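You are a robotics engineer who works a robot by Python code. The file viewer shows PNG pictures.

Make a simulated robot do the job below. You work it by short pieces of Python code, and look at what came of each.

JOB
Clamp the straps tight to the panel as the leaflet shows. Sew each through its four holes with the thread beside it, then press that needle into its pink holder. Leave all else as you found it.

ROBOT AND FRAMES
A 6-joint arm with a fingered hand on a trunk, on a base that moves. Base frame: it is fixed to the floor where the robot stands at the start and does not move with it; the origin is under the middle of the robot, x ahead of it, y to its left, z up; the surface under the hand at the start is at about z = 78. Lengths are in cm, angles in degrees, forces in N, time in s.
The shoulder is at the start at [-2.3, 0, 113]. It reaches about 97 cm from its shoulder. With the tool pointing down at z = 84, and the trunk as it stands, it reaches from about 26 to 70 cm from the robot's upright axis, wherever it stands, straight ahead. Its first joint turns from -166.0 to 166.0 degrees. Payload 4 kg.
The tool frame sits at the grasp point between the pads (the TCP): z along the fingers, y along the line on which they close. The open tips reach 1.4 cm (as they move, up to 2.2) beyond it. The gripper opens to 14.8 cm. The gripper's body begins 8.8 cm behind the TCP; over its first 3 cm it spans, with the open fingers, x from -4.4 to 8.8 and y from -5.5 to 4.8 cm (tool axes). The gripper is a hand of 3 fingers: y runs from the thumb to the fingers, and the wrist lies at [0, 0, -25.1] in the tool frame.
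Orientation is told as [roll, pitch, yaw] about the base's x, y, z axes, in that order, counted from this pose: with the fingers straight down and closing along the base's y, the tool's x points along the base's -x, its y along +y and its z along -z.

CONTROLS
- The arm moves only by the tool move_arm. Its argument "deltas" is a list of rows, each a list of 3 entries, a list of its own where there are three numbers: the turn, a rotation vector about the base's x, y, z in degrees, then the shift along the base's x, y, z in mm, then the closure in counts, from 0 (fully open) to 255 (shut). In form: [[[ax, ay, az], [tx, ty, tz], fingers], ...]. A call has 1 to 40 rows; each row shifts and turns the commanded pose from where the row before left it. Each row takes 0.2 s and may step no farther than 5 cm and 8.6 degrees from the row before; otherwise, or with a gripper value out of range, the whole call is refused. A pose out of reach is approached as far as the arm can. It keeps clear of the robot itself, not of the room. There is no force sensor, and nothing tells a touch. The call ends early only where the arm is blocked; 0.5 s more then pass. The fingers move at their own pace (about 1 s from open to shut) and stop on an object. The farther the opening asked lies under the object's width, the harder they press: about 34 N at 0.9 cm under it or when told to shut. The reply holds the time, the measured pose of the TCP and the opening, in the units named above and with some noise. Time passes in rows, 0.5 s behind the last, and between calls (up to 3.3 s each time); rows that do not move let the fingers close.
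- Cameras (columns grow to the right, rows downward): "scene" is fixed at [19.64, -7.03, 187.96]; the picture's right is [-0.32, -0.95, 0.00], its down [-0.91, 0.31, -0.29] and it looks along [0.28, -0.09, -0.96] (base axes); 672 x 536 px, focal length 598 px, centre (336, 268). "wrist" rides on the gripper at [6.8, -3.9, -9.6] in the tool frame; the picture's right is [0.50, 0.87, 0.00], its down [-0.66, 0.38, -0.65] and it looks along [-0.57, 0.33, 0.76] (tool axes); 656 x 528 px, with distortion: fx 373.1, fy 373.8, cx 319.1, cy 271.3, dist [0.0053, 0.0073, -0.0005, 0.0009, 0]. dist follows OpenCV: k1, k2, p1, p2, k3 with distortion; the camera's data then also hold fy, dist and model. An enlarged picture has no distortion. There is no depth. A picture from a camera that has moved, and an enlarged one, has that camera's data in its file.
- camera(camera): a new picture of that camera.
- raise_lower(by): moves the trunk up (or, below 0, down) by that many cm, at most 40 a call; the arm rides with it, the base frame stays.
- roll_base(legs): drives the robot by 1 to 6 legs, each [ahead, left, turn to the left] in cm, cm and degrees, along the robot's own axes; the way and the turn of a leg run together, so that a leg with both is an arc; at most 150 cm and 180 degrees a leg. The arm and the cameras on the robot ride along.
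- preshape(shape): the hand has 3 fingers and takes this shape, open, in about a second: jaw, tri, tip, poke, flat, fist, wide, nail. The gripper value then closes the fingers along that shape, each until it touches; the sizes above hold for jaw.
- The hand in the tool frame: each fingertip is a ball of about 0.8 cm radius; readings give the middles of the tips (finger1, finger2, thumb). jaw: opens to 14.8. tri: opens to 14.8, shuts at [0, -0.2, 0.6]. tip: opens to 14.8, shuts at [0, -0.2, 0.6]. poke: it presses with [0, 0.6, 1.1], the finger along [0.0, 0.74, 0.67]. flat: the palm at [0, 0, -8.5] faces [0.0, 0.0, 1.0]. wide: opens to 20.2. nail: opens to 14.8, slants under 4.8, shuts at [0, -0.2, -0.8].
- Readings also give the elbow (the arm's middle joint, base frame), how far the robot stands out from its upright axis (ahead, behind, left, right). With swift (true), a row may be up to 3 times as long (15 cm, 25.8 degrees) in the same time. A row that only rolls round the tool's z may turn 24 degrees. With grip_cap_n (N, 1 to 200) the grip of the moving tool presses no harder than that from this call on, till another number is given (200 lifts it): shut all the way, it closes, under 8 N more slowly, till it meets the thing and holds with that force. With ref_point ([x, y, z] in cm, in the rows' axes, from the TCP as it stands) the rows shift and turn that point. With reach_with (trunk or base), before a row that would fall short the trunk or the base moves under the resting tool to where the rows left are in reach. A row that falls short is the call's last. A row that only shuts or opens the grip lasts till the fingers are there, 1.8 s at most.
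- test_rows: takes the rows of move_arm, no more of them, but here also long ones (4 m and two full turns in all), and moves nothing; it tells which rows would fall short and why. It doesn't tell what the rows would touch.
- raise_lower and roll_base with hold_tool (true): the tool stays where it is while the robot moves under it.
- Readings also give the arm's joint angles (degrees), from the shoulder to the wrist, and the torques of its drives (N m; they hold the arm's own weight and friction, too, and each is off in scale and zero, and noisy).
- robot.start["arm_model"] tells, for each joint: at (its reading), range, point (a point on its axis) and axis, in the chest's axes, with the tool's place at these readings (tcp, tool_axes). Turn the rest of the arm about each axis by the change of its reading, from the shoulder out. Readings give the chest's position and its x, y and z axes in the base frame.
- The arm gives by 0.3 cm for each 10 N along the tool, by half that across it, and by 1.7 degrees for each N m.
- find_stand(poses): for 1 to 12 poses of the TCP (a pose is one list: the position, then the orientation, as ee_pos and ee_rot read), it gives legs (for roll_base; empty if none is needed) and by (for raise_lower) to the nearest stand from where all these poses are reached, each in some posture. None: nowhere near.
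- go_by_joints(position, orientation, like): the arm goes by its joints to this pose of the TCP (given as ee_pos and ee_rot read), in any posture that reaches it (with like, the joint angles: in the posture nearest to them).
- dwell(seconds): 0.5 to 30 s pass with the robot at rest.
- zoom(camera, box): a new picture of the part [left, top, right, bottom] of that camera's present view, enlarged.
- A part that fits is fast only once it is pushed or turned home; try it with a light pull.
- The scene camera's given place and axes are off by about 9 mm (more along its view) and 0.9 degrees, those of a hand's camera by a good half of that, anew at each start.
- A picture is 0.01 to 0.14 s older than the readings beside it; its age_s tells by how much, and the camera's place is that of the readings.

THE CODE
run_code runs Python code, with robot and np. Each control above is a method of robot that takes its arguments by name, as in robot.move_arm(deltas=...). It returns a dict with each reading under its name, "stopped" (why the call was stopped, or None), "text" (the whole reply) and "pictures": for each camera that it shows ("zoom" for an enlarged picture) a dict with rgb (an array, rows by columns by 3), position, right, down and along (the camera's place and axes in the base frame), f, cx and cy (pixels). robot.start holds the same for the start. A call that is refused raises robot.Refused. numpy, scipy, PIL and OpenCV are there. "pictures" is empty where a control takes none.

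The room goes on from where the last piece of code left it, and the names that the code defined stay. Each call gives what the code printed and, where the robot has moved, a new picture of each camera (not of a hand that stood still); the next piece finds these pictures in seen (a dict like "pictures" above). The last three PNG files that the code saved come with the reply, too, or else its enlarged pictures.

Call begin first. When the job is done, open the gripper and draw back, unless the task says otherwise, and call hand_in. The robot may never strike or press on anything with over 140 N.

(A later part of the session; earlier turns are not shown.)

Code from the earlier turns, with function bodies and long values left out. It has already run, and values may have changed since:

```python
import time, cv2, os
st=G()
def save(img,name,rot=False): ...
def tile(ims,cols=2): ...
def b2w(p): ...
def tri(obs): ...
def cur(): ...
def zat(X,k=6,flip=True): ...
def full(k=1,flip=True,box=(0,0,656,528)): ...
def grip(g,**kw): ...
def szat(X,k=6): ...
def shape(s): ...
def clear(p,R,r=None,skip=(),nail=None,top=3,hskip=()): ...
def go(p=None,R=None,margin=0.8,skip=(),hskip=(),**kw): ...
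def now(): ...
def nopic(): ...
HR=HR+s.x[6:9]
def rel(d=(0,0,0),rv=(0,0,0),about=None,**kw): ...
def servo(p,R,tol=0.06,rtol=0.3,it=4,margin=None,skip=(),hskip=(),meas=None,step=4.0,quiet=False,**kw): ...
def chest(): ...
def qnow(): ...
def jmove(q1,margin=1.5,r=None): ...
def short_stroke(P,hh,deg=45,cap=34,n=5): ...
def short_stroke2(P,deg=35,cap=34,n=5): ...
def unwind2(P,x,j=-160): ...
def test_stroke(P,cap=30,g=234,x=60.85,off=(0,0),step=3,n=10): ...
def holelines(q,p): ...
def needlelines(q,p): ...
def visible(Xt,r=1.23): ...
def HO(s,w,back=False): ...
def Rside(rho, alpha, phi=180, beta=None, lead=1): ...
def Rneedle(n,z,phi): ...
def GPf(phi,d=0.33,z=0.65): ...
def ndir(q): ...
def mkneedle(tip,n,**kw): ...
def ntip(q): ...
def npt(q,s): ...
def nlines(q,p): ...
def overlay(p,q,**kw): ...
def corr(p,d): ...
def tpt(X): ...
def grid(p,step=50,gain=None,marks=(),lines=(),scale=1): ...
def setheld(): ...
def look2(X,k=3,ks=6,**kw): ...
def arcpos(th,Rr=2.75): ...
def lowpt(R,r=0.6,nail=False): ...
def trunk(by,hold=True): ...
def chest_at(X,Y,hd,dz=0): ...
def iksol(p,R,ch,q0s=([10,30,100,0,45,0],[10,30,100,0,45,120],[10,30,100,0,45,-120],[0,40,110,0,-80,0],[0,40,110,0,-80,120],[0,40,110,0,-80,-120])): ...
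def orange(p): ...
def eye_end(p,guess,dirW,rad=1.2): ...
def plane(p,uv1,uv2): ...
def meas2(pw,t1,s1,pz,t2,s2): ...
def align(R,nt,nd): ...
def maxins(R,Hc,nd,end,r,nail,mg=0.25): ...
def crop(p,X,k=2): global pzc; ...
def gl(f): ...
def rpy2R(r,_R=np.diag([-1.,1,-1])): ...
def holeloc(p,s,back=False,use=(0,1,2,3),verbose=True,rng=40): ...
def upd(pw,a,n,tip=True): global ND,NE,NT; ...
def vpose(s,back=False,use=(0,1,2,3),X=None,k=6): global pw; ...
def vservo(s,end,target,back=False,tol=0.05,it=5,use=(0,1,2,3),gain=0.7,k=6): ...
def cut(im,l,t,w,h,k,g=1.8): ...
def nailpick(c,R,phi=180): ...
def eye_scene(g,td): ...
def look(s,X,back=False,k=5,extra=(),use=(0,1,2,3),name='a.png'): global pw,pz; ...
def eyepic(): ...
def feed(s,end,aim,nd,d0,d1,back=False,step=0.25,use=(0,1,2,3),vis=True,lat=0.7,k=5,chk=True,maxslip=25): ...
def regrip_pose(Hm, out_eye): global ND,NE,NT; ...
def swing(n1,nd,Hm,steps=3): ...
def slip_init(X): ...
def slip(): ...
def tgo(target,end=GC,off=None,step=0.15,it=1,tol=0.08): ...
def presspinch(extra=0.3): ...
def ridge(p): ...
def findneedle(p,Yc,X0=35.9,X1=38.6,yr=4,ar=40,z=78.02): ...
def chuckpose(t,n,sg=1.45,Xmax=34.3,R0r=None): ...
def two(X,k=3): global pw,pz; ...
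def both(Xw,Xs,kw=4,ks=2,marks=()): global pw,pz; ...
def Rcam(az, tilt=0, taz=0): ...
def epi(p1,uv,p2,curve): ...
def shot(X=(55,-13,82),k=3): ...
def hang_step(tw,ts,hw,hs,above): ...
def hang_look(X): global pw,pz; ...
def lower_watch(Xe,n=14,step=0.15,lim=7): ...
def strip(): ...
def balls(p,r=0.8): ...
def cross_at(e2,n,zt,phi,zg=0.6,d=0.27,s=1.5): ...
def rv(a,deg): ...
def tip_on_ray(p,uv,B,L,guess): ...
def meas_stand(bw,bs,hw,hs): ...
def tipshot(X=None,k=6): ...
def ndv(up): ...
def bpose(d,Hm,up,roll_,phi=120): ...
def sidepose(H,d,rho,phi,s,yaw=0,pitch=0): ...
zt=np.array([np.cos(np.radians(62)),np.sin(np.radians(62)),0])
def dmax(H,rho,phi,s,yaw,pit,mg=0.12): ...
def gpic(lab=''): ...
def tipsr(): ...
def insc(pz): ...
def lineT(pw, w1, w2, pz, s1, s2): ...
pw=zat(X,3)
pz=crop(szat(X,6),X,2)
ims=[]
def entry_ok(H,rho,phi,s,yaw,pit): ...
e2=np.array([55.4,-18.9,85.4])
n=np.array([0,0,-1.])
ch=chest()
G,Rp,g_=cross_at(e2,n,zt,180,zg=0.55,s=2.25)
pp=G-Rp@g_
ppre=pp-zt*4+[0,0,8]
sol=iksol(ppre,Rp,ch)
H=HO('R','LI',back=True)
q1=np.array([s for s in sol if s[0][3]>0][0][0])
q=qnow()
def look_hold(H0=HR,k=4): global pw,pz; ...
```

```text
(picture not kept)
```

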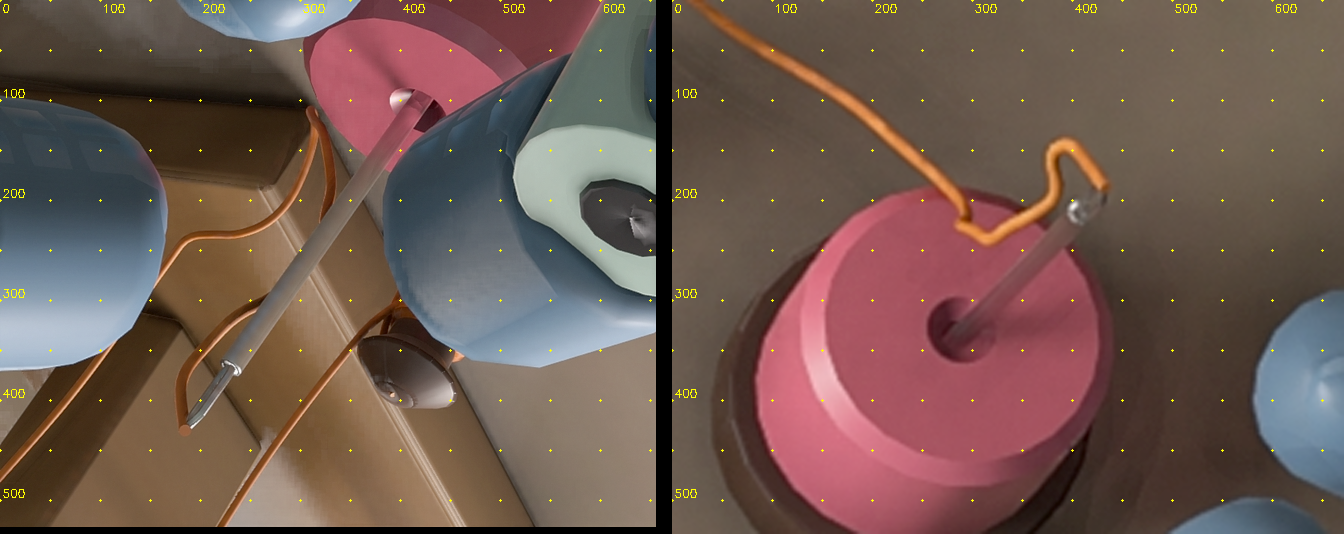

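```python
e2,m=meas2(pw,(232,368),(415,110),pz,(407,210),(291,329)); n=-m; print(n.round(3),'lean along zt',np.degrees(np.arcsin(n@zt)).round(1), 'at mouth',(e2+n*(81.39-e2[2])/n[2]).round(2))
G,Rp,g_=cross_at(e2,n,zt,180,zg=0.55,s=2.25); pp=G-Rp@g_; print(pp.round(2),clear(pp,Rp,r=1.45,nail=False))
servo(pp-Rp[:,2]*2.5,Rp,tol=0.15,it=1,step=1.0); grip(229); servo(pp,Rp,step=0.4,tol=0.05)
GT=GPf(180,0.27,0.55)
def look_grip():
    global pw,pz
    G=tpt(GT); u=st.tR@np.array([-1,0,0.]); pw=zat(G,4); pz=crop(szat(G,6),G,3); mk=[G-u*1.45,G,G+u*1.45]
    nopic(); save(tile([grid(pw,gain=1.3,marks=mk),grid(pz,gain=1.3,marks=mk,lines=balls(pz))]),'a.png'); print(tipsr())
look_grip()
```

```text
end [ 55.539 -19.144  85.419] [0.026, 0.026] dir [ 0.013 -0.061  0.998] | tool [0.6  0.1  4.05] [ 0.998  0.032 -0.048]
[-0.013  0.061 -0.998] lean along zt 2.7 at mouth [ 55.49 -18.9   81.39]
[ 55.5  -19.67  83.93] [(-0.61, 'table', 'wrist'), (-0.29, 'holdR', 'f2tip'), (4.47, 'spoolR', 'f2tip')]
servo 1 at [ 54.48 -21.91  83.68] err [-0.16  0.04  0.13] [ 0.18 -0.09  0.  ] w 2.28
servo 4 at [ 55.49 -19.71  83.98] err [ 0.01  0.04 -0.05] [-0.01  0.44  0.11] w 1.38
([1.65, 1.49, 1.56], [0.57, 0.61, 0.63])
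at 5971 s; pictures: scene, wrist, z.png, a.png
```

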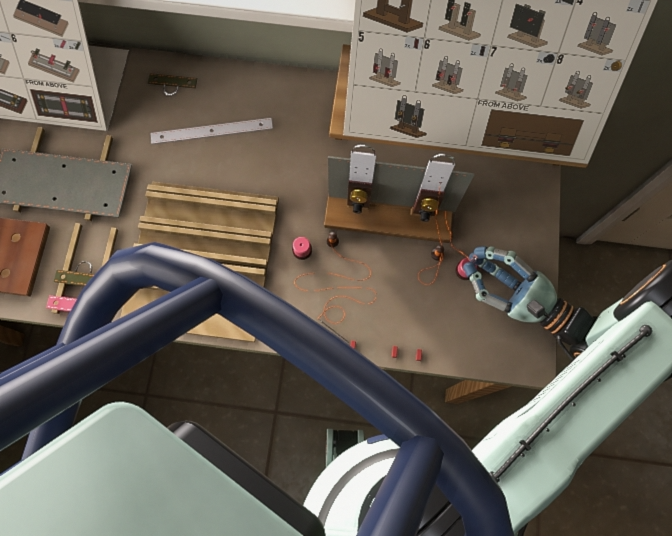

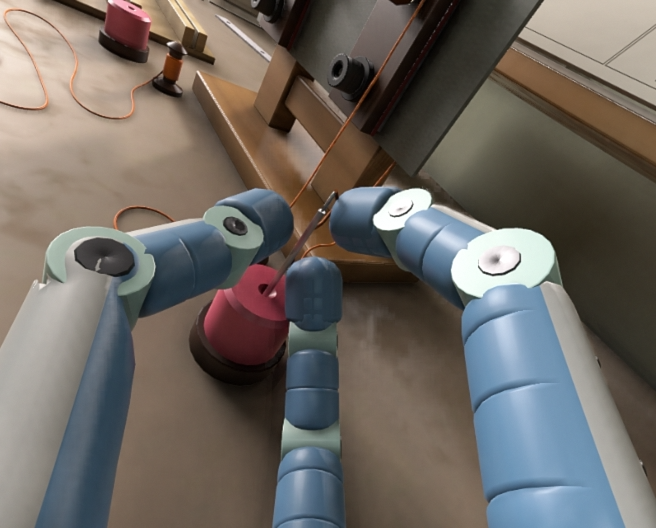

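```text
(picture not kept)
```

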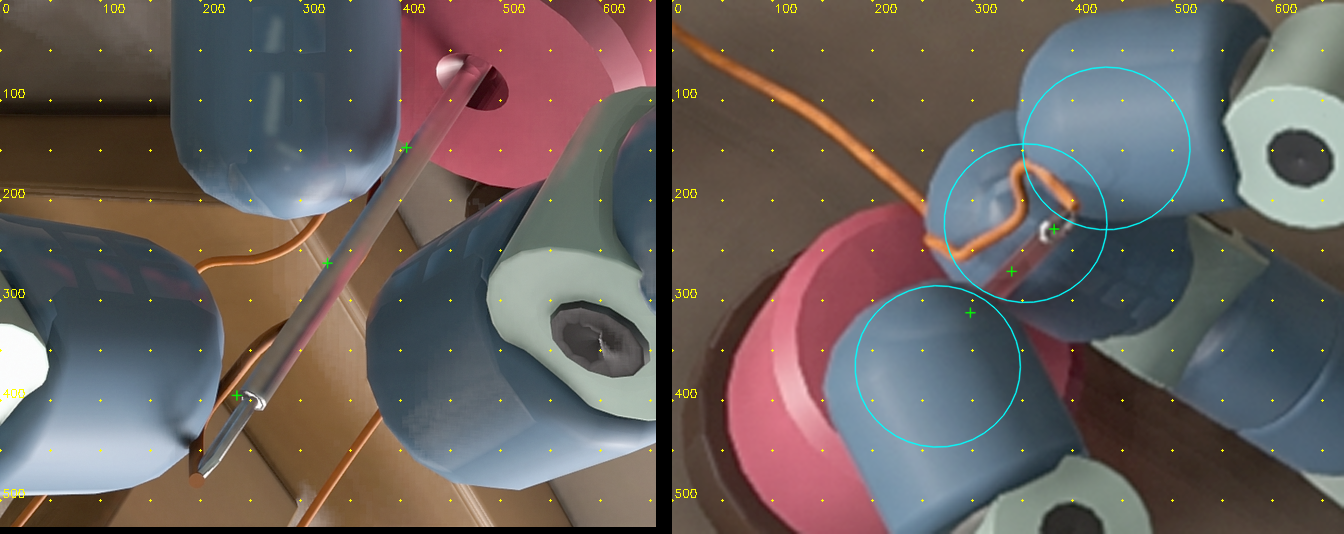

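```python
def inT(w1,w2,s1,s2):
    a,er=tri([(pw,*w1),(pz,*s1)]); u=np.cross(plane(pw,w1,w2),plane(pz,s1,s2)); u/=np.linalg.norm(u)
    aT=pw['tR'].T@(a-pw['tp']); uT=pw['tR'].T@u; uT*=-np.sign(uT[0]); c=aT-uT*aT[0]/uT[0]
    print('pt',aT.round(2),er,'dir',uT.round(3),'at x=0',c.round(2)); return aT,uT,c
aT,uT,c=inT((252,400),(470,80),(378,232),(318,287))
grip(237,grip_cap_n=3); now(); look_grip()
```

```text
pt [ 1.44 -0.36  0.56] [0.037, 0.037] dir [-1.     0.002  0.018] at x=0 [ 0.   -0.35  0.59]
([1.11, 0.96, 1.09], [0.39, 0.31, 0.56])
at 5976 s; pictures: scene, wrist, z.png, a.png
```

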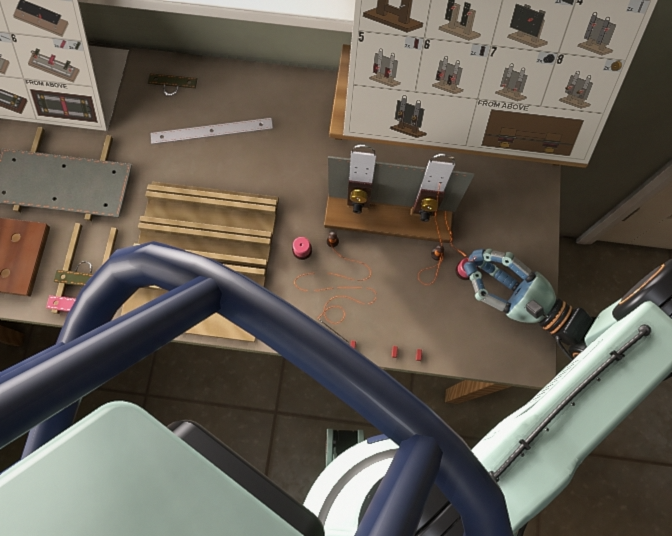

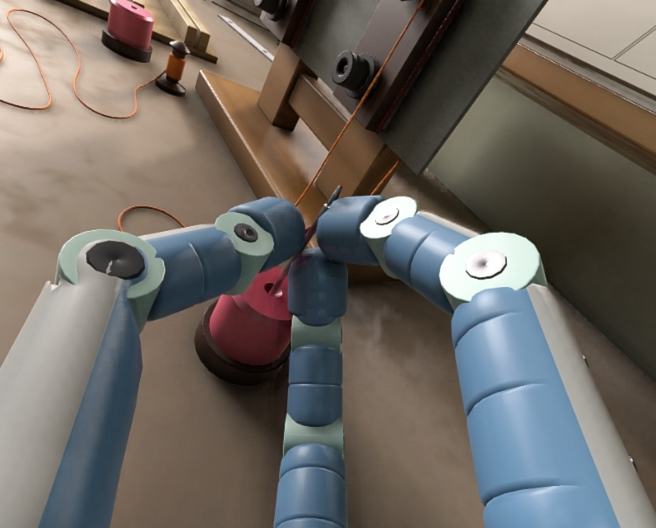

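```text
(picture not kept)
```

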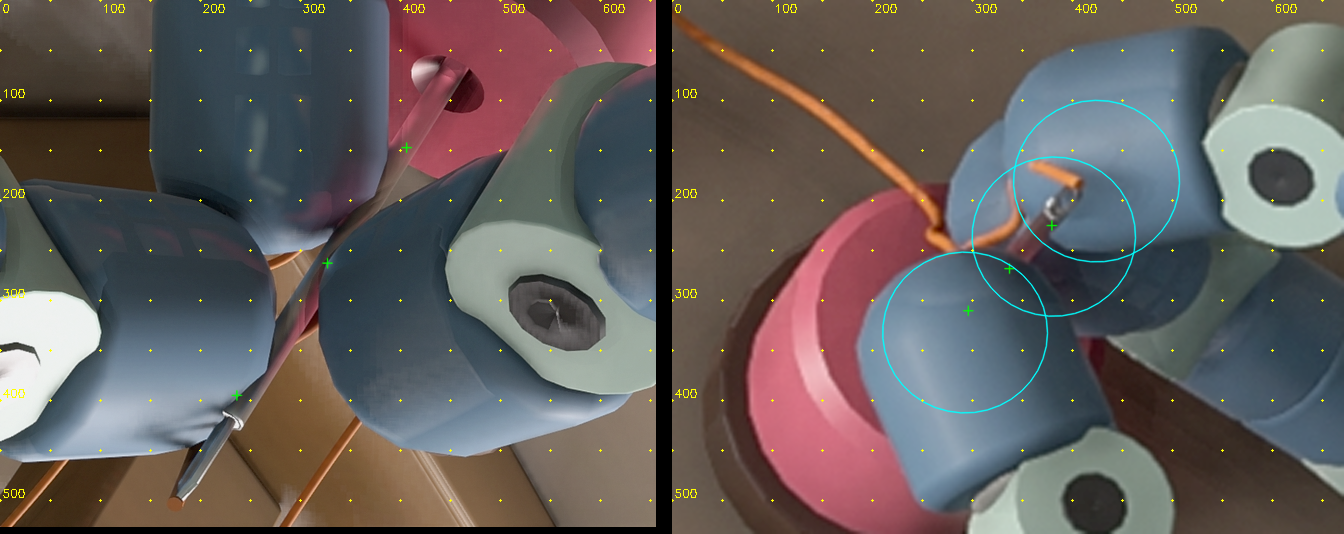

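```python
aT,uT,c=inT((233,420),(447,85),(385,208),(343,252)); print(st.tips.tolist(),st.tp.round(2))
robot.dwell(seconds=2); now(); print(st.tips.tolist(),st.tp.round(2)); look_grip()
```

```text
pt [ 1.65 -0.26  0.62] [0.081, 0.081] dir [-1.     0.024 -0.008] at x=0 [ 0.   -0.22  0.61]
[[0.91, 0.63, 0.39], [-0.74, 0.61, 0.31], [-0.04, -1.09, 0.56]] [ 55.36 -19.54  83.77]
[[1.06, 0.67, 0.51], [-1.07, 0.74, 0.61], [0.05, -1.31, 0.63]] [ 55.44 -19.83  83.99]
([1.25, 1.3, 1.31], [0.51, 0.61, 0.63])
at 5982 s; pictures: scene, wrist, z.png, a.png
```

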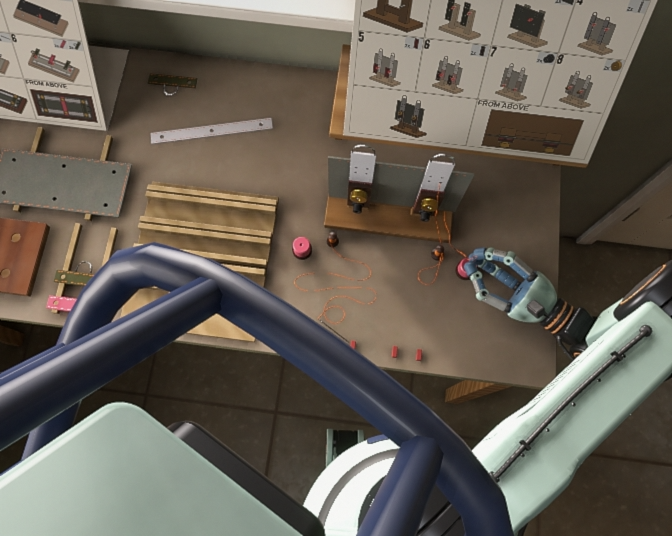

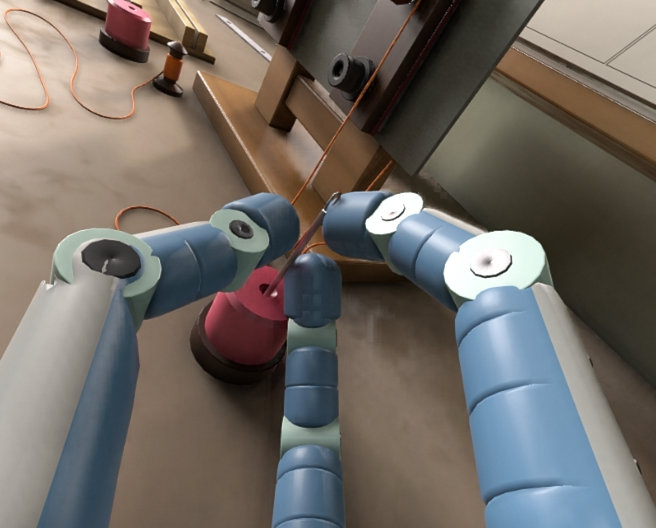

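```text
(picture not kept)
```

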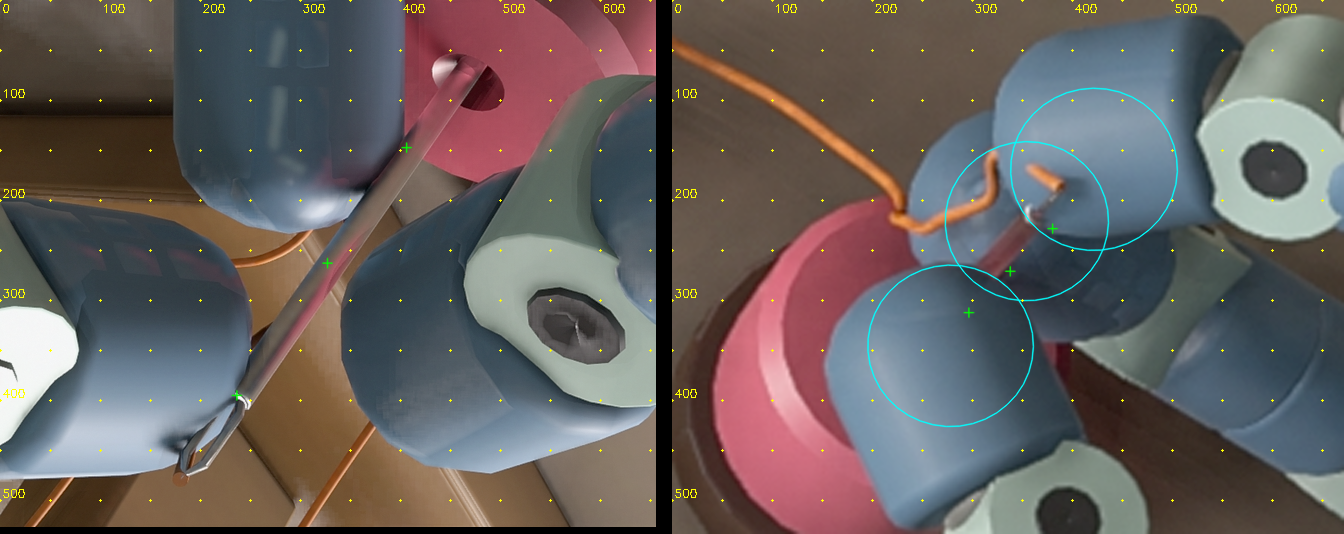

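```python
grip(229); L=[]
def lg(t): now(); print(t,st.last['time'] if 'time' in st.last else '',st.tp.round(2),tipsr())
for i in range(4): lg('rest')
rel([0,0,0.5],step=0.2)
for i in range(4): lg('up')
for g in (220,229,220,229):
    grip(g); lg(g); lg(g)
rel([0,0,-0.5],step=0.2)
for i in range(5): lg('down')
look_grip()
```

```text
rest  [ 55.45 -19.86  84.1 ] ([1.62, 1.51, 1.52], [0.5, 0.44, 0.67])
rest  [ 55.43 -19.88  84.11] ([1.62, 1.53, 1.52], [0.5, 0.62, 0.67])
rest  [ 55.43 -19.89  84.11] ([1.62, 1.53, 1.52], [0.5, 0.62, 0.67])
rest  [ 55.42 -19.9   84.11] ([1.62, 1.62, 1.52], [0.5, 0.57, 0.67])
up  [ 55.53 -19.84  84.38] ([1.62, 1.8, 1.52], [0.5, 0.69, 0.67])
up  [ 55.5  -19.8   84.31] ([1.62, 1.8, 1.52], [0.5, 0.69, 0.67])
up  [ 55.51 -19.73  84.26] ([1.62, 1.69, 1.52], [0.5, 0.72, 0.67])
up  [ 55.51 -19.71  84.24] ([1.62, 1.58, 1.52], [0.5, 0.58, 0.67])
220  [ 55.38 -19.64  84.26] ([1.64, 1.76, 1.83], [0.54, 0.53, 0.65])
220  [ 55.36 -19.66  84.28] ([1.64, 1.77, 1.83], [0.54, 0.57, 0.65])
229  [ 55.41 -19.52  84.22] ([1.51, 1.48, 1.52], [0.6, 0.55, 0.6])
229  [ 55.39 -19.51  84.26] ([1.51, 1.59, 1.52], [0.6, 0.66, 0.6])
220  [ 55.47 -19.58  84.31] ([1.78, 1.84, 1.82], [0.65, 0.56, 0.59])
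220  [ 55.48 -19.59  84.31] ([1.78, 1.84, 1.82], [0.65, 0.56, 0.59])
229  [ 55.39 -19.52  84.24] ([1.58, 1.42, 1.45], [0.58, 0.64, 0.62])
229  [ 55.41 -19.55  84.29] ([1.58, 1.56, 1.45], [0.58, 0.51, 0.62])
down  [ 55.38 -19.78  83.84] ([1.58, 1.37, 1.45], [0.58, 0.62, 0.62])
down  [ 55.39 -19.82  83.89] ([1.58, 1.48, 1.45], [0.58, 0.58, 0.62])
down  [ 55.46 -19.86  83.99] ([1.58, 1.48, 1.45], [0.58, 0.58, 0.62])
down  [ 55.47 -19.85  84.  ] ([1.58, 1.48, 1.45], [0.58, 0.63, 0.62])
down  [ 55.5  -19.83  84.03] ([1.58, 1.48, 1.45], [0.58, 0.63, 0.62])
([1.58, 1.48, 1.45], [0.58, 0.63, 0.62])
at 6007 s; pictures: scene, wrist, z.png, a.png
```

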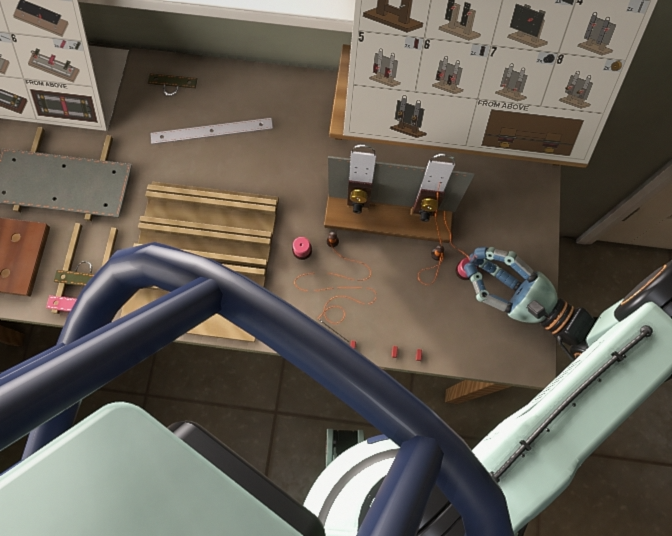

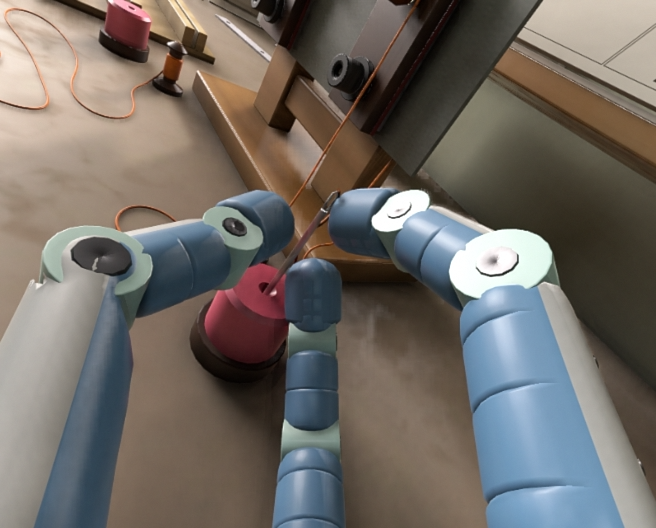

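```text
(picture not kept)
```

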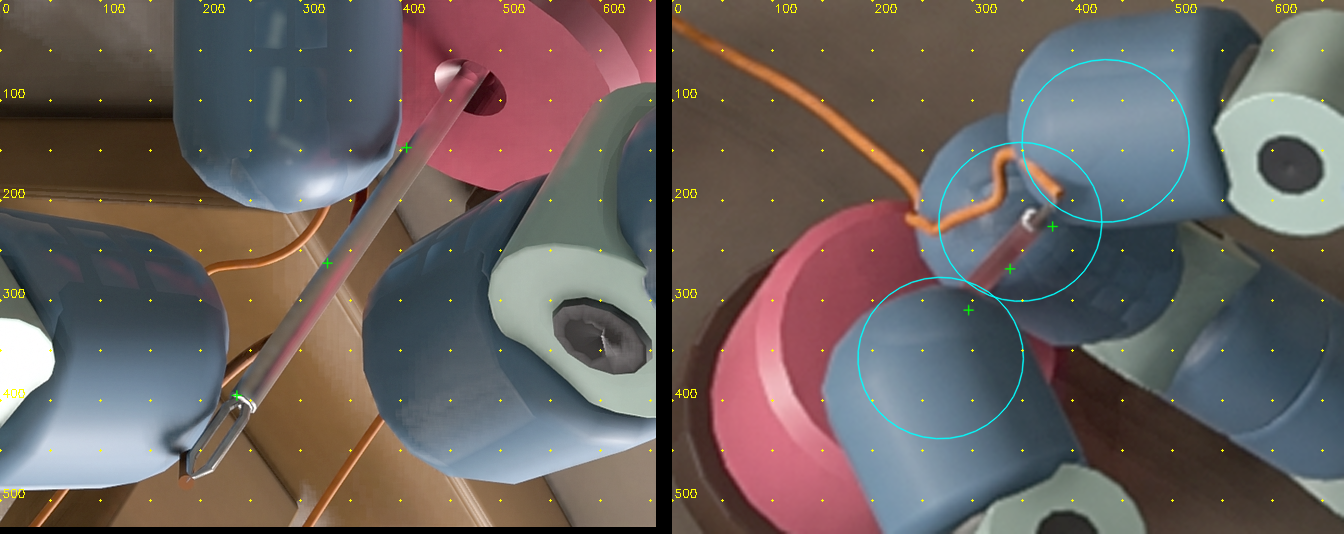

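```python
aT,uT,c=inT((243,403),(468,85),(359,219),(303,275))
e2=pw['tp']+pw['tR']@aT; n=pw['tR']@uT; print(e2.round(2),n.round(3),'lean',np.degrees(np.arcsin(n@zt)).round(1))
G,Rp,g_=cross_at(e2,n,zt,180,zg=0.52,s=1.95); pp=G-Rp@g_; print(pp.round(2),clear(pp,Rp,r=1.45,nail=False))
servo(pp,Rp,step=0.3,tol=0.05)
for i in range(5): lg('rest')
look_grip()
```

```text
pt [ 1.38 -0.29  0.75] [0.008, 0.008] dir [-1.    -0.017  0.004] at x=0 [ 0.   -0.32  0.76]
[ 55.6  -19.12  85.46] [-0.018  0.072 -0.997] lean 3.1
[ 55.57 -19.62  84.27] [(-0.47, 'table', 'wrist'), (0.04, 'holdR', 'f2tip'), (4.5, 'spoolR', 'f2tip')]
servo 4 at [ 55.69 -19.61  84.32] err [-0.12 -0.01 -0.05] [-0.23  0.2  -0.18] w 1.55
rest  [ 55.69 -19.63  84.31] ([1.58, 1.56, 1.45], [0.58, 0.57, 0.62])
rest  [ 55.7  -19.61  84.31] ([1.58, 1.57, 1.45], [0.58, 0.6, 0.62])
rest  [ 55.68 -19.6   84.24] ([1.58, 1.57, 1.45], [0.58, 0.6, 0.62])
rest  [ 55.66 -19.6   84.27] ([1.58, 1.57, 1.45], [0.58, 0.6, 0.62])
rest  [ 55.66 -19.6   84.27] ([1.58, 1.57, 1.45], [0.58, 0.6, 0.62])
([1.58, 1.57, 1.45], [0.58, 0.6, 0.62])
at 6021 s; pictures: scene, wrist, z.png, a.png
```

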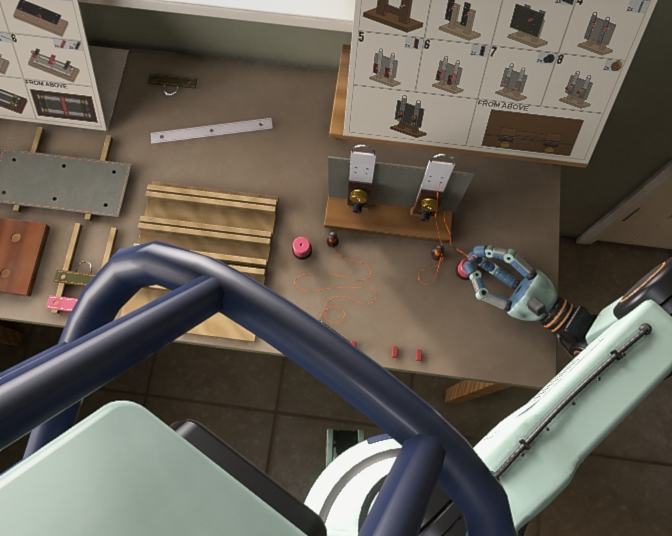

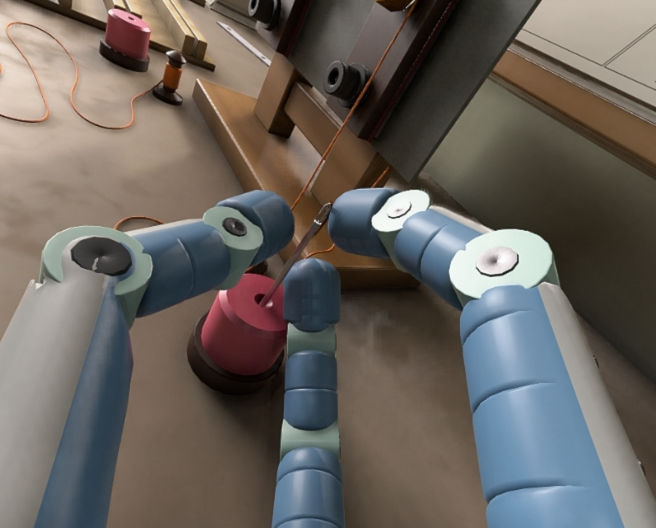

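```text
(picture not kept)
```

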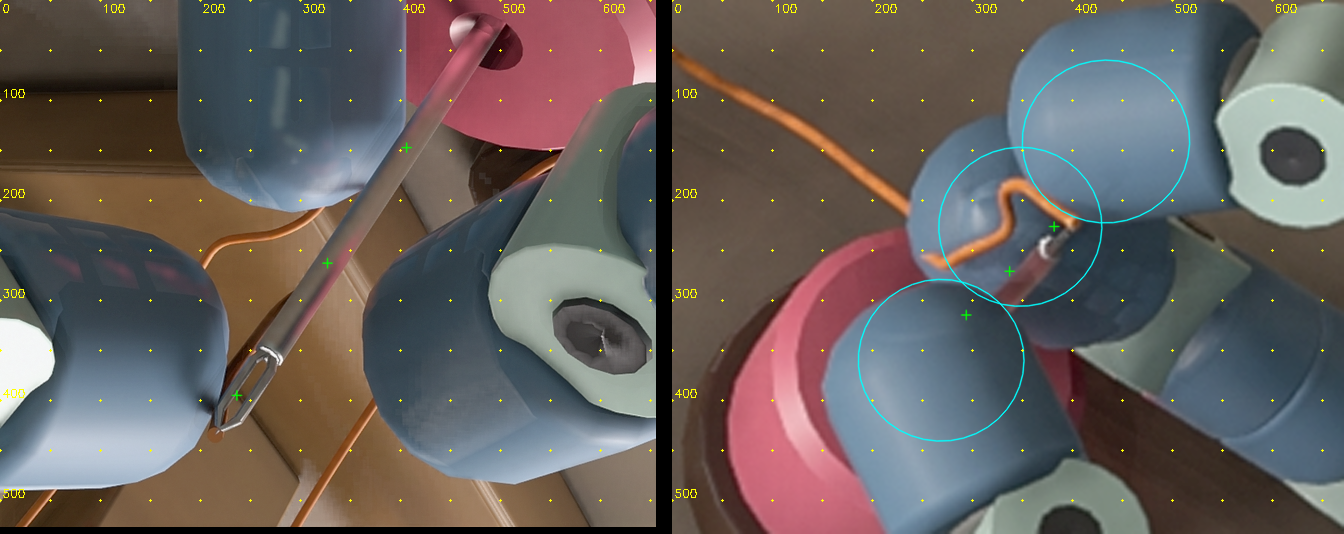

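```python
aT,uT,c=inT((270,355),(487,38),(377,246),(336,297))
d=c-np.array([0,-0.30,0.52]); d[0]=aT[0]-1.22; print('shift tool',d.round(2))
tgt=pw['tp']+pw['tR']@d; servo(tgt,pw['tR'],step=0.2,tol=0.05,it=3,rtol=1)
grip(246,grip_cap_n=1.2)
for i in range(4): lg('hold')
look_grip()
```

```text
pt [ 1.07 -0.33  0.45] [0.021, 0.021] dir [-0.999 -0.016 -0.044] at x=0 [ 0.   -0.34  0.4 ]
shift tool [-0.15 -0.04 -0.12]
servo 3 at [ 55.56 -19.57  84.2 ] err [ 0.01 -0.1  -0.08] [-0.1   0.24  0.01] w 1.43
hold  [ 55.39 -19.35  84.05] ([1.22, 1.04, 1.27], [0.45, 0.52, 0.64])
hold  [ 55.39 -19.35  84.05] ([1.22, 1.04, 1.27], [0.45, 0.52, 0.64])
hold  [ 55.39 -19.35  84.05] ([1.22, 1.04, 1.27], [0.45, 0.52, 0.64])
hold  [ 55.39 -19.35  84.05] ([1.22, 1.04, 1.27], [0.45, 0.52, 0.64])
([1.22, 1.04, 1.27], [0.45, 0.52, 0.64])
at 6037 s; pictures: scene, wrist, z.png, a.png
```

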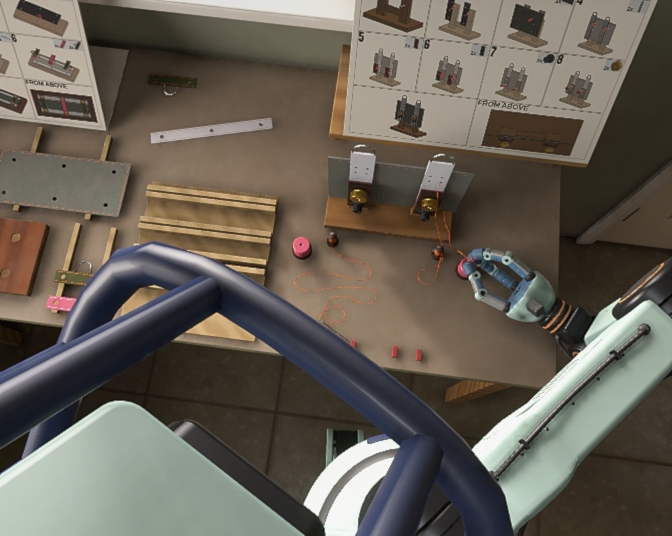

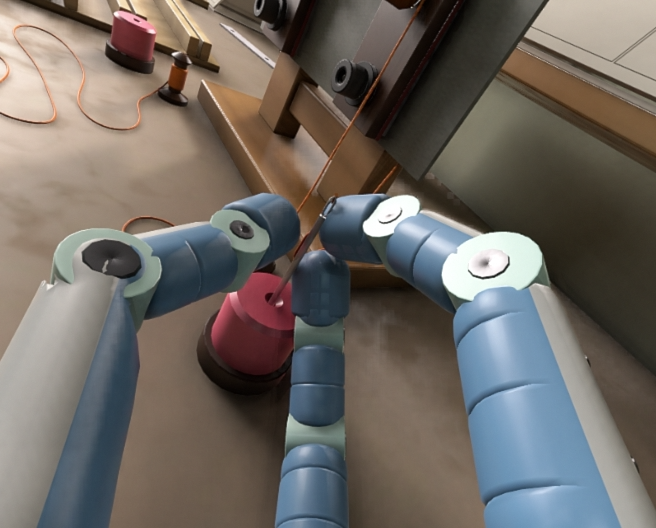

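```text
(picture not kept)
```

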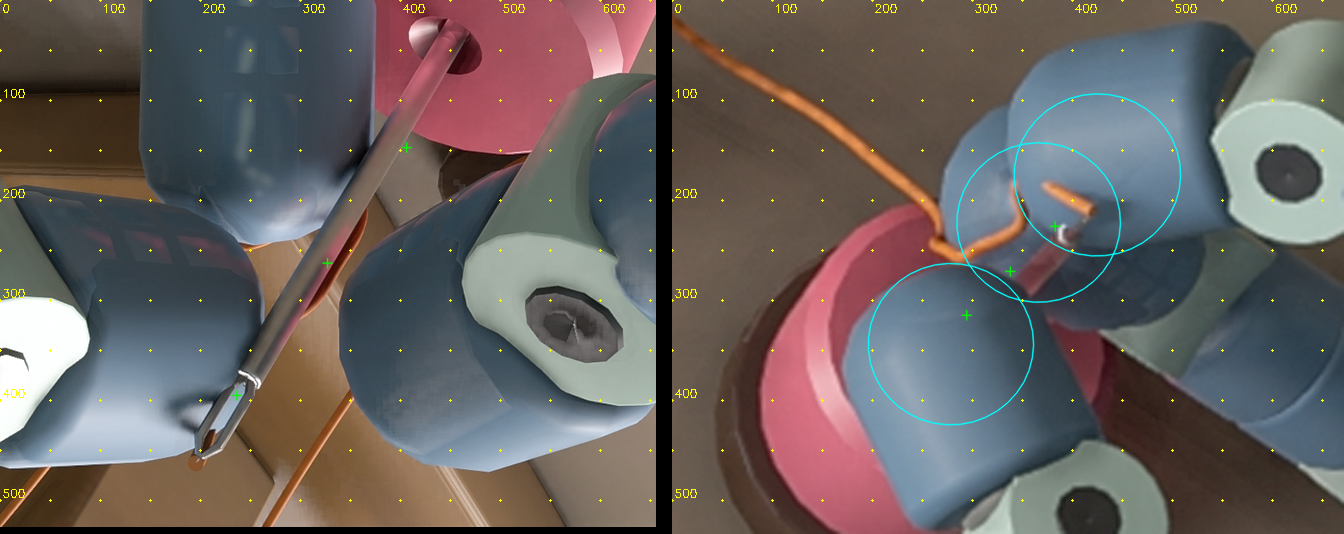

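```python
aT,uT,c=inT((248,379),(452,38),(395,234),(355,287)); print(cur()[0].round(2),st.tp.round(2),st.tips.tolist())
grip(234,grip_cap_n=1.2)
for i in range(3): lg('open')
d=c-np.array([0,-0.30,0.53]); d[0]=aT[0]-1.22; print('shift tool',d.round(2))
rel(st.tR@d,step=0.15)
for i in range(3): lg('moved')
look_grip()
```

```text
pt [ 1.38 -0.28  0.4 ] [0.043, 0.043] dir [-0.997  0.039 -0.062] at x=0 [ 0.   -0.23  0.32]
[ 55.48 -19.04  84.17] [ 55.39 -19.35  84.05] [[1.05, 0.63, 0.45], [-0.77, 0.7, 0.52], [-0.03, -1.27, 0.64]]
open  [ 55.38 -19.43  84.1 ] ([1.44, 1.18, 1.4], [0.57, 0.52, 0.59])
open  [ 55.4  -19.41  84.15] ([1.44, 1.28, 1.4], [0.57, 0.47, 0.59])
open  [ 55.42 -19.43  84.22] ([1.44, 1.38, 1.4], [0.57, 0.63, 0.59])
shift tool [ 0.16  0.07 -0.21]
moved  [ 55.45 -19.74  84.33] ([1.44, 1.47, 1.4], [0.57, 0.56, 0.59])
moved  [ 55.46 -19.74  84.31] ([1.44, 1.47, 1.4], [0.57, 0.56, 0.59])
moved  [ 55.46 -19.74  84.31] ([1.44, 1.47, 1.4], [0.57, 0.56, 0.59])
([1.44, 1.47, 1.4], [0.57, 0.56, 0.59])
at 6046 s; pictures: scene, wrist, z.png, a.png
```

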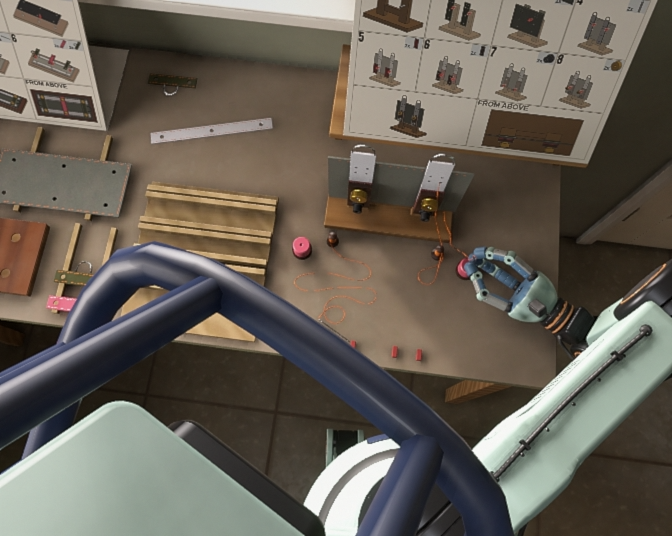

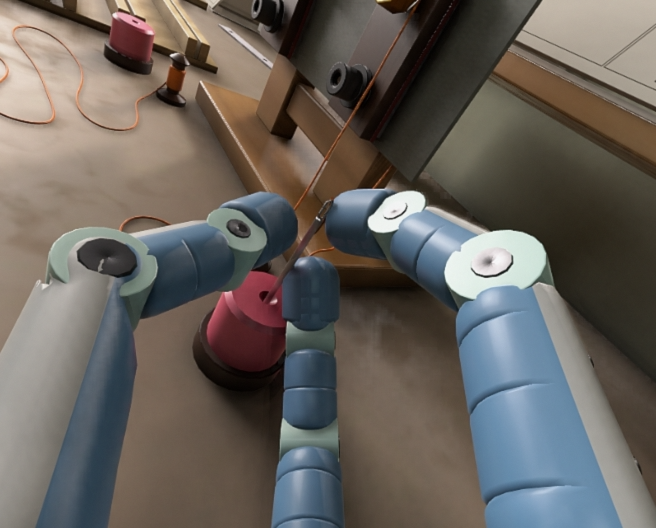

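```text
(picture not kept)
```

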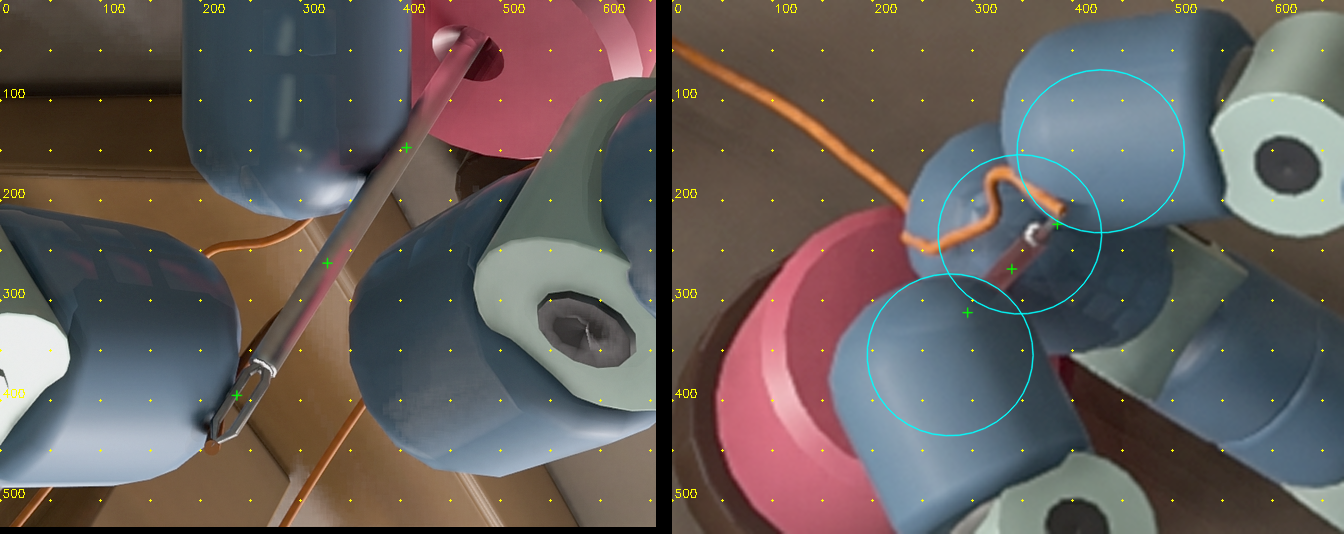

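```python
aT,uT,c=inT((264,367),(470,50),(363,234),(324,279))
grip(246,grip_cap_n=1.2)
for i in range(3): lg('hold')
look_grip()
```

```text
pt [ 1.07 -0.31  0.64] [0.009, 0.009] dir [-0.999  0.009 -0.035] at x=0 [ 0.  -0.3  0.6]
hold  [ 55.21 -19.61  84.17] ([1.01, 0.89, 1.09], [0.41, 0.48, 0.62])
hold  [ 55.21 -19.61  84.17] ([1.01, 0.89, 1.09], [0.41, 0.48, 0.62])
hold  [ 55.21 -19.61  84.16] ([1.01, 0.89, 1.09], [0.41, 0.48, 0.62])
([1.01, 0.89, 1.09], [0.41, 0.48, 0.62])
at 6053 s; pictures: scene, wrist, z.png, a.png
```

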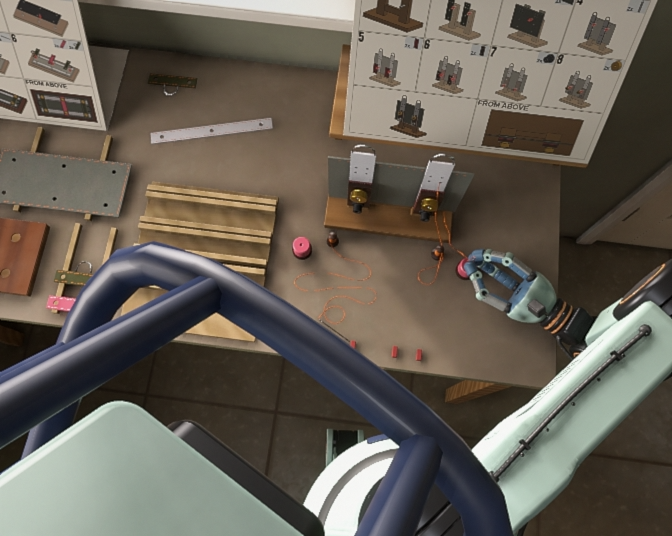

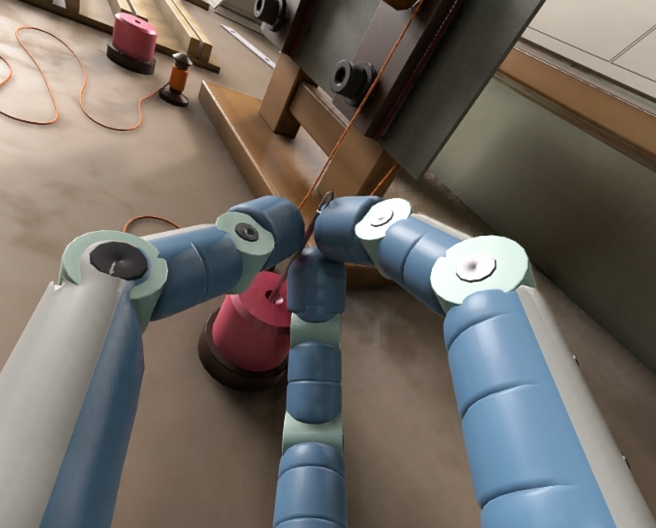

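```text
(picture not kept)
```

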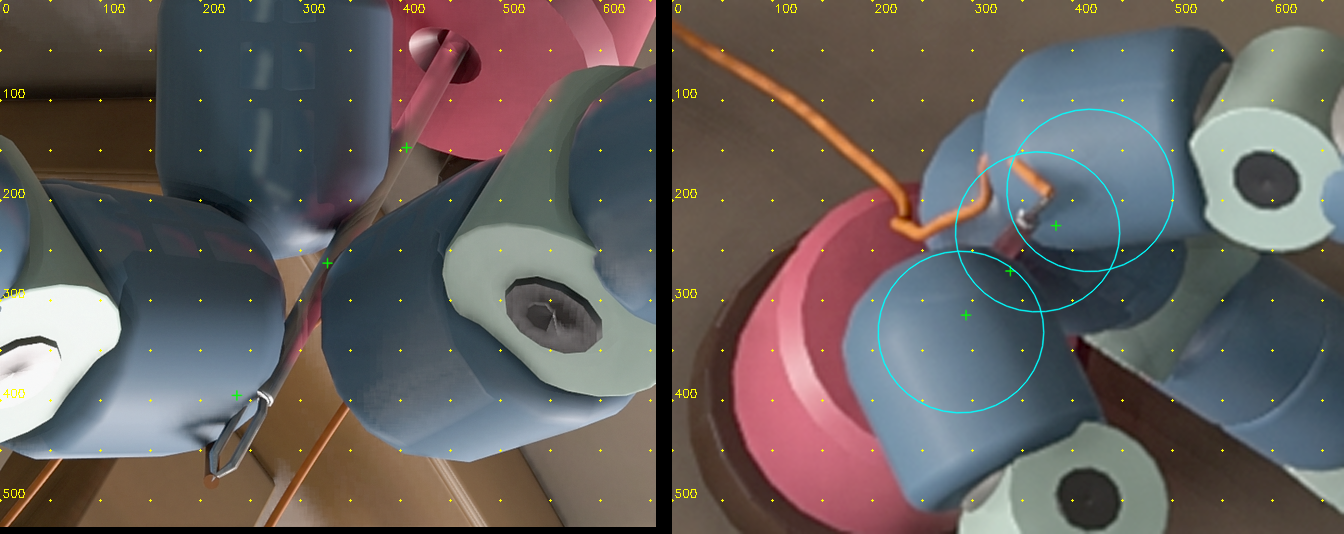

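```python
aT,uT,c=inT((265,398),(447,50),(353,219),(336,250))
top=pw['tp']+pw['tR']@aT; print(top.round(2))
rel(st.tR@np.array([0,-0.45,0]),step=0.15)
for i in range(4): lg('hold')
look_grip()
```

```text
pt [ 1.24 -0.35  0.81] [0.046, 0.046] dir [-0.991  0.07  -0.114] at x=0 [-0.   -0.26  0.67]
[ 55.32 -18.83  85.46]
hold  [ 54.92 -19.52  84.16] ([1.12, 1.03, 1.11], [0.61, 0.55, 0.49])
hold  [ 55.02 -19.54  84.23] ([1.09, 1.04, 1.09], [0.59, 0.58, 0.56])
hold  [ 55.12 -19.55  84.34] ([1.09, 1.02, 1.09], [0.59, 0.57, 0.56])
hold  [ 55.12 -19.55  84.35] ([1.09, 0.98, 1.09], [0.59, 0.62, 0.56])
([1.09, 0.98, 1.09], [0.59, 0.62, 0.56])
at 6060 s; pictures: scene, wrist, z.png, a.png
```

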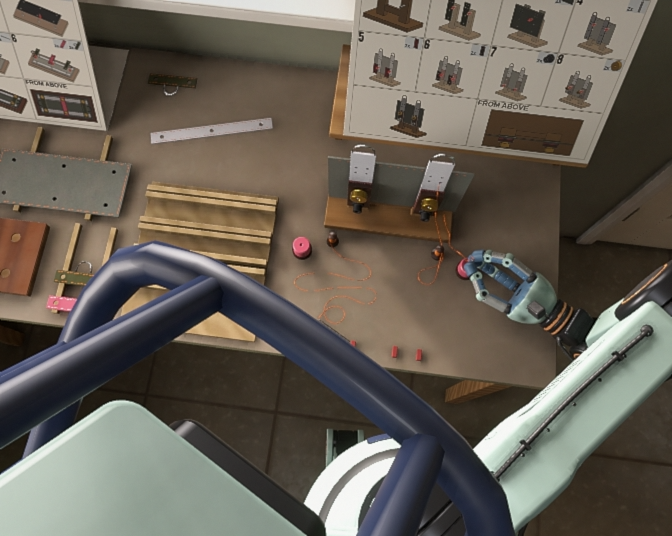

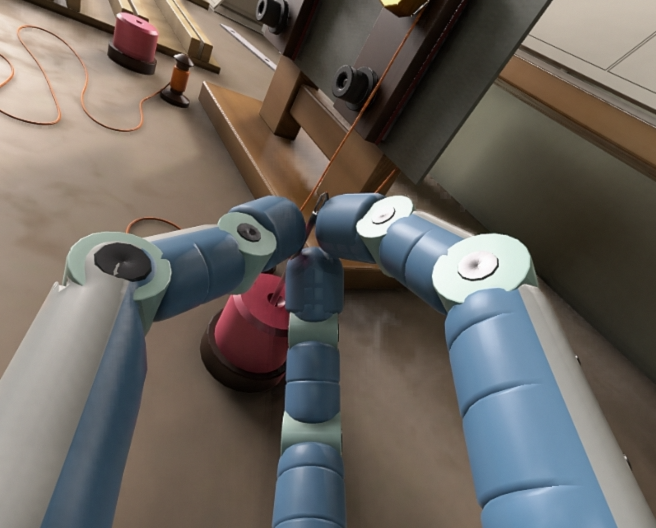

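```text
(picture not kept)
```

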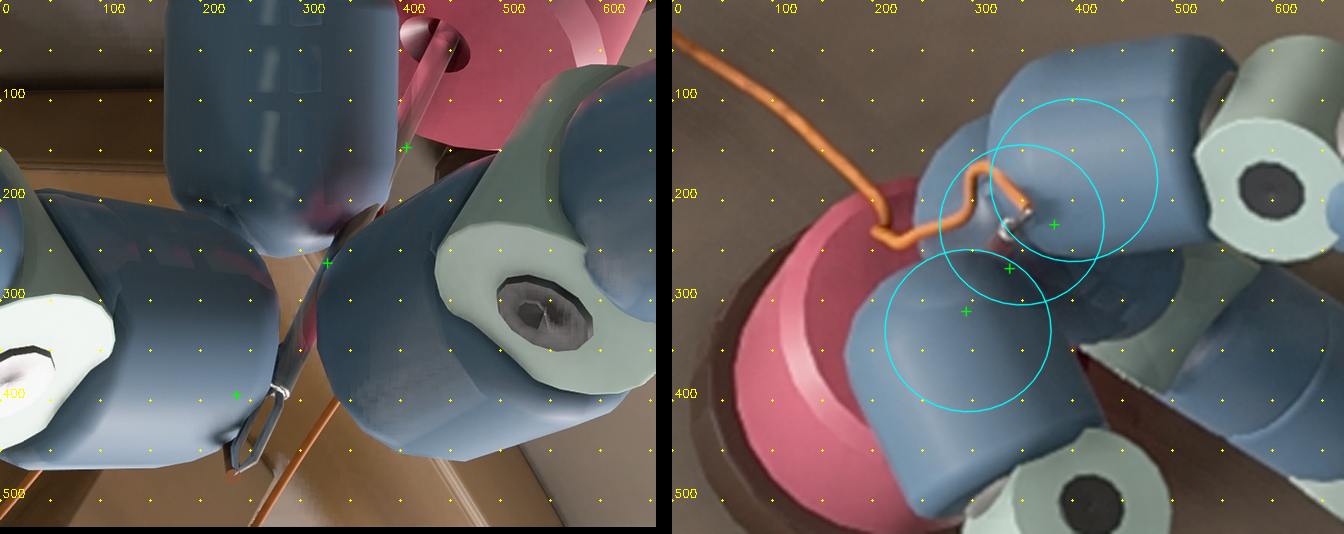

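```python
grip(229); rel(-st.tR[:,2]*3+np.array([0,0,1.0]),step=0.5)
for i in range(3): lg('rest')
for g,cap in ((246,1.2),(229,1.2),(255,1.2),(229,1.2),(255,4),(229,4)):
    grip(g,grip_cap_n=cap); lg(g); lg(g); print('   ee',b2w(st.last['ee_pos']).round(2))
print(st.last['text'])
```

```text
rest  [ 53.35 -21.91  85.02] ([1.57, 1.52, 1.58], [0.54, 0.6, 0.6])
rest  [ 53.34 -21.91  85.01] ([1.57, 1.52, 1.58], [0.54, 0.6, 0.6])
rest  [ 53.34 -21.91  85.01] ([1.57, 1.52, 1.58], [0.54, 0.6, 0.6])
246  [ 53.34 -21.91  85.  ] ([1.08, 1.08, 1.13], [0.6, 0.65, 0.64])
246  [ 53.33 -21.91  85.  ] ([1.08, 1.08, 1.13], [0.6, 0.65, 0.64])
   ee [ 53.37 -22.06  84.92]
229  [ 53.33 -21.91  85.  ] ([1.57, 1.6, 1.64], [0.59, 0.57, 0.6])
229  [ 53.33 -21.91  85.  ] ([1.57, 1.6, 1.64], [0.59, 0.57, 0.6])
   ee [ 53.37 -22.06  84.92]
255  [ 53.33 -21.91  85.  ] ([0.81, 0.8, 0.77], [0.7, 0.88, 0.64])
255  [ 53.33 -21.91  85.  ] ([0.81, 0.8, 0.77], [0.7, 0.88, 0.64])
   ee [ 53.37 -22.06  84.92]
229  [ 53.33 -21.91  85.  ] ([1.56, 1.55, 1.53], [0.55, 0.63, 0.57])
229  [ 53.33 -21.91  85.  ] ([1.56, 1.55, 1.53], [0.55, 0.63, 0.57])
   ee [ 53.37 -22.06  84.92]
255  [ 53.33 -21.91  85.  ] ([0.82, 0.66, 0.57], [0.65, 0.7, 0.72])
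255  [ 53.33 -21.91  85.  ] ([0.82, 0.66, 0.57], [0.65, 0.7, 0.72])
   ee [ 53.37 -22.06  84.92]
229  [ 53.33 -21.91  85.  ] ([1.52, 1.55, 1.55], [0.61, 0.65, 0.55])
229  [ 53.33 -21.91  85.  ] ([1.52, 1.55, 1.55], [0.61, 0.65, 0.55])
   ee [ 53.37 -22.06  84.92]
t: 6082.8
ee_pos: [38.39, -43.14, 84.92]
ee_rot: [-132.3, 85.0, 84.3]
grip_width: 1.48
shape: jaw
fingertips: [[1.27, 0.83, 0.61], [-1.33, 0.79, 0.65], [0.0, -1.55, 0.55]]
joint angles: [48.3, 77.4, 0.0, 95.3, 72.0, 98.4, -84.1]
joint torques: [0.3, -22.34, -0.94, 0.16, 0.06, 0.67, -0.05]
elbow: [18.56, -51.54, 117.58]
trunk travel left (down, up): [-30.2, 1.4]
robot x, y, heading: [8.41, -15.96, -24.0]
stands out: [41.0, 26.0, 35.7, 39.4]
chest position: [4.26, -14.52, 115.87]
chest axes: [[0.9107, -0.4021, -0.0947], [0.4039, 0.9148, 0.0], [0.0866, -0.0382, 0.9955]]
at 6083 s; pictures: scene, wrist
```

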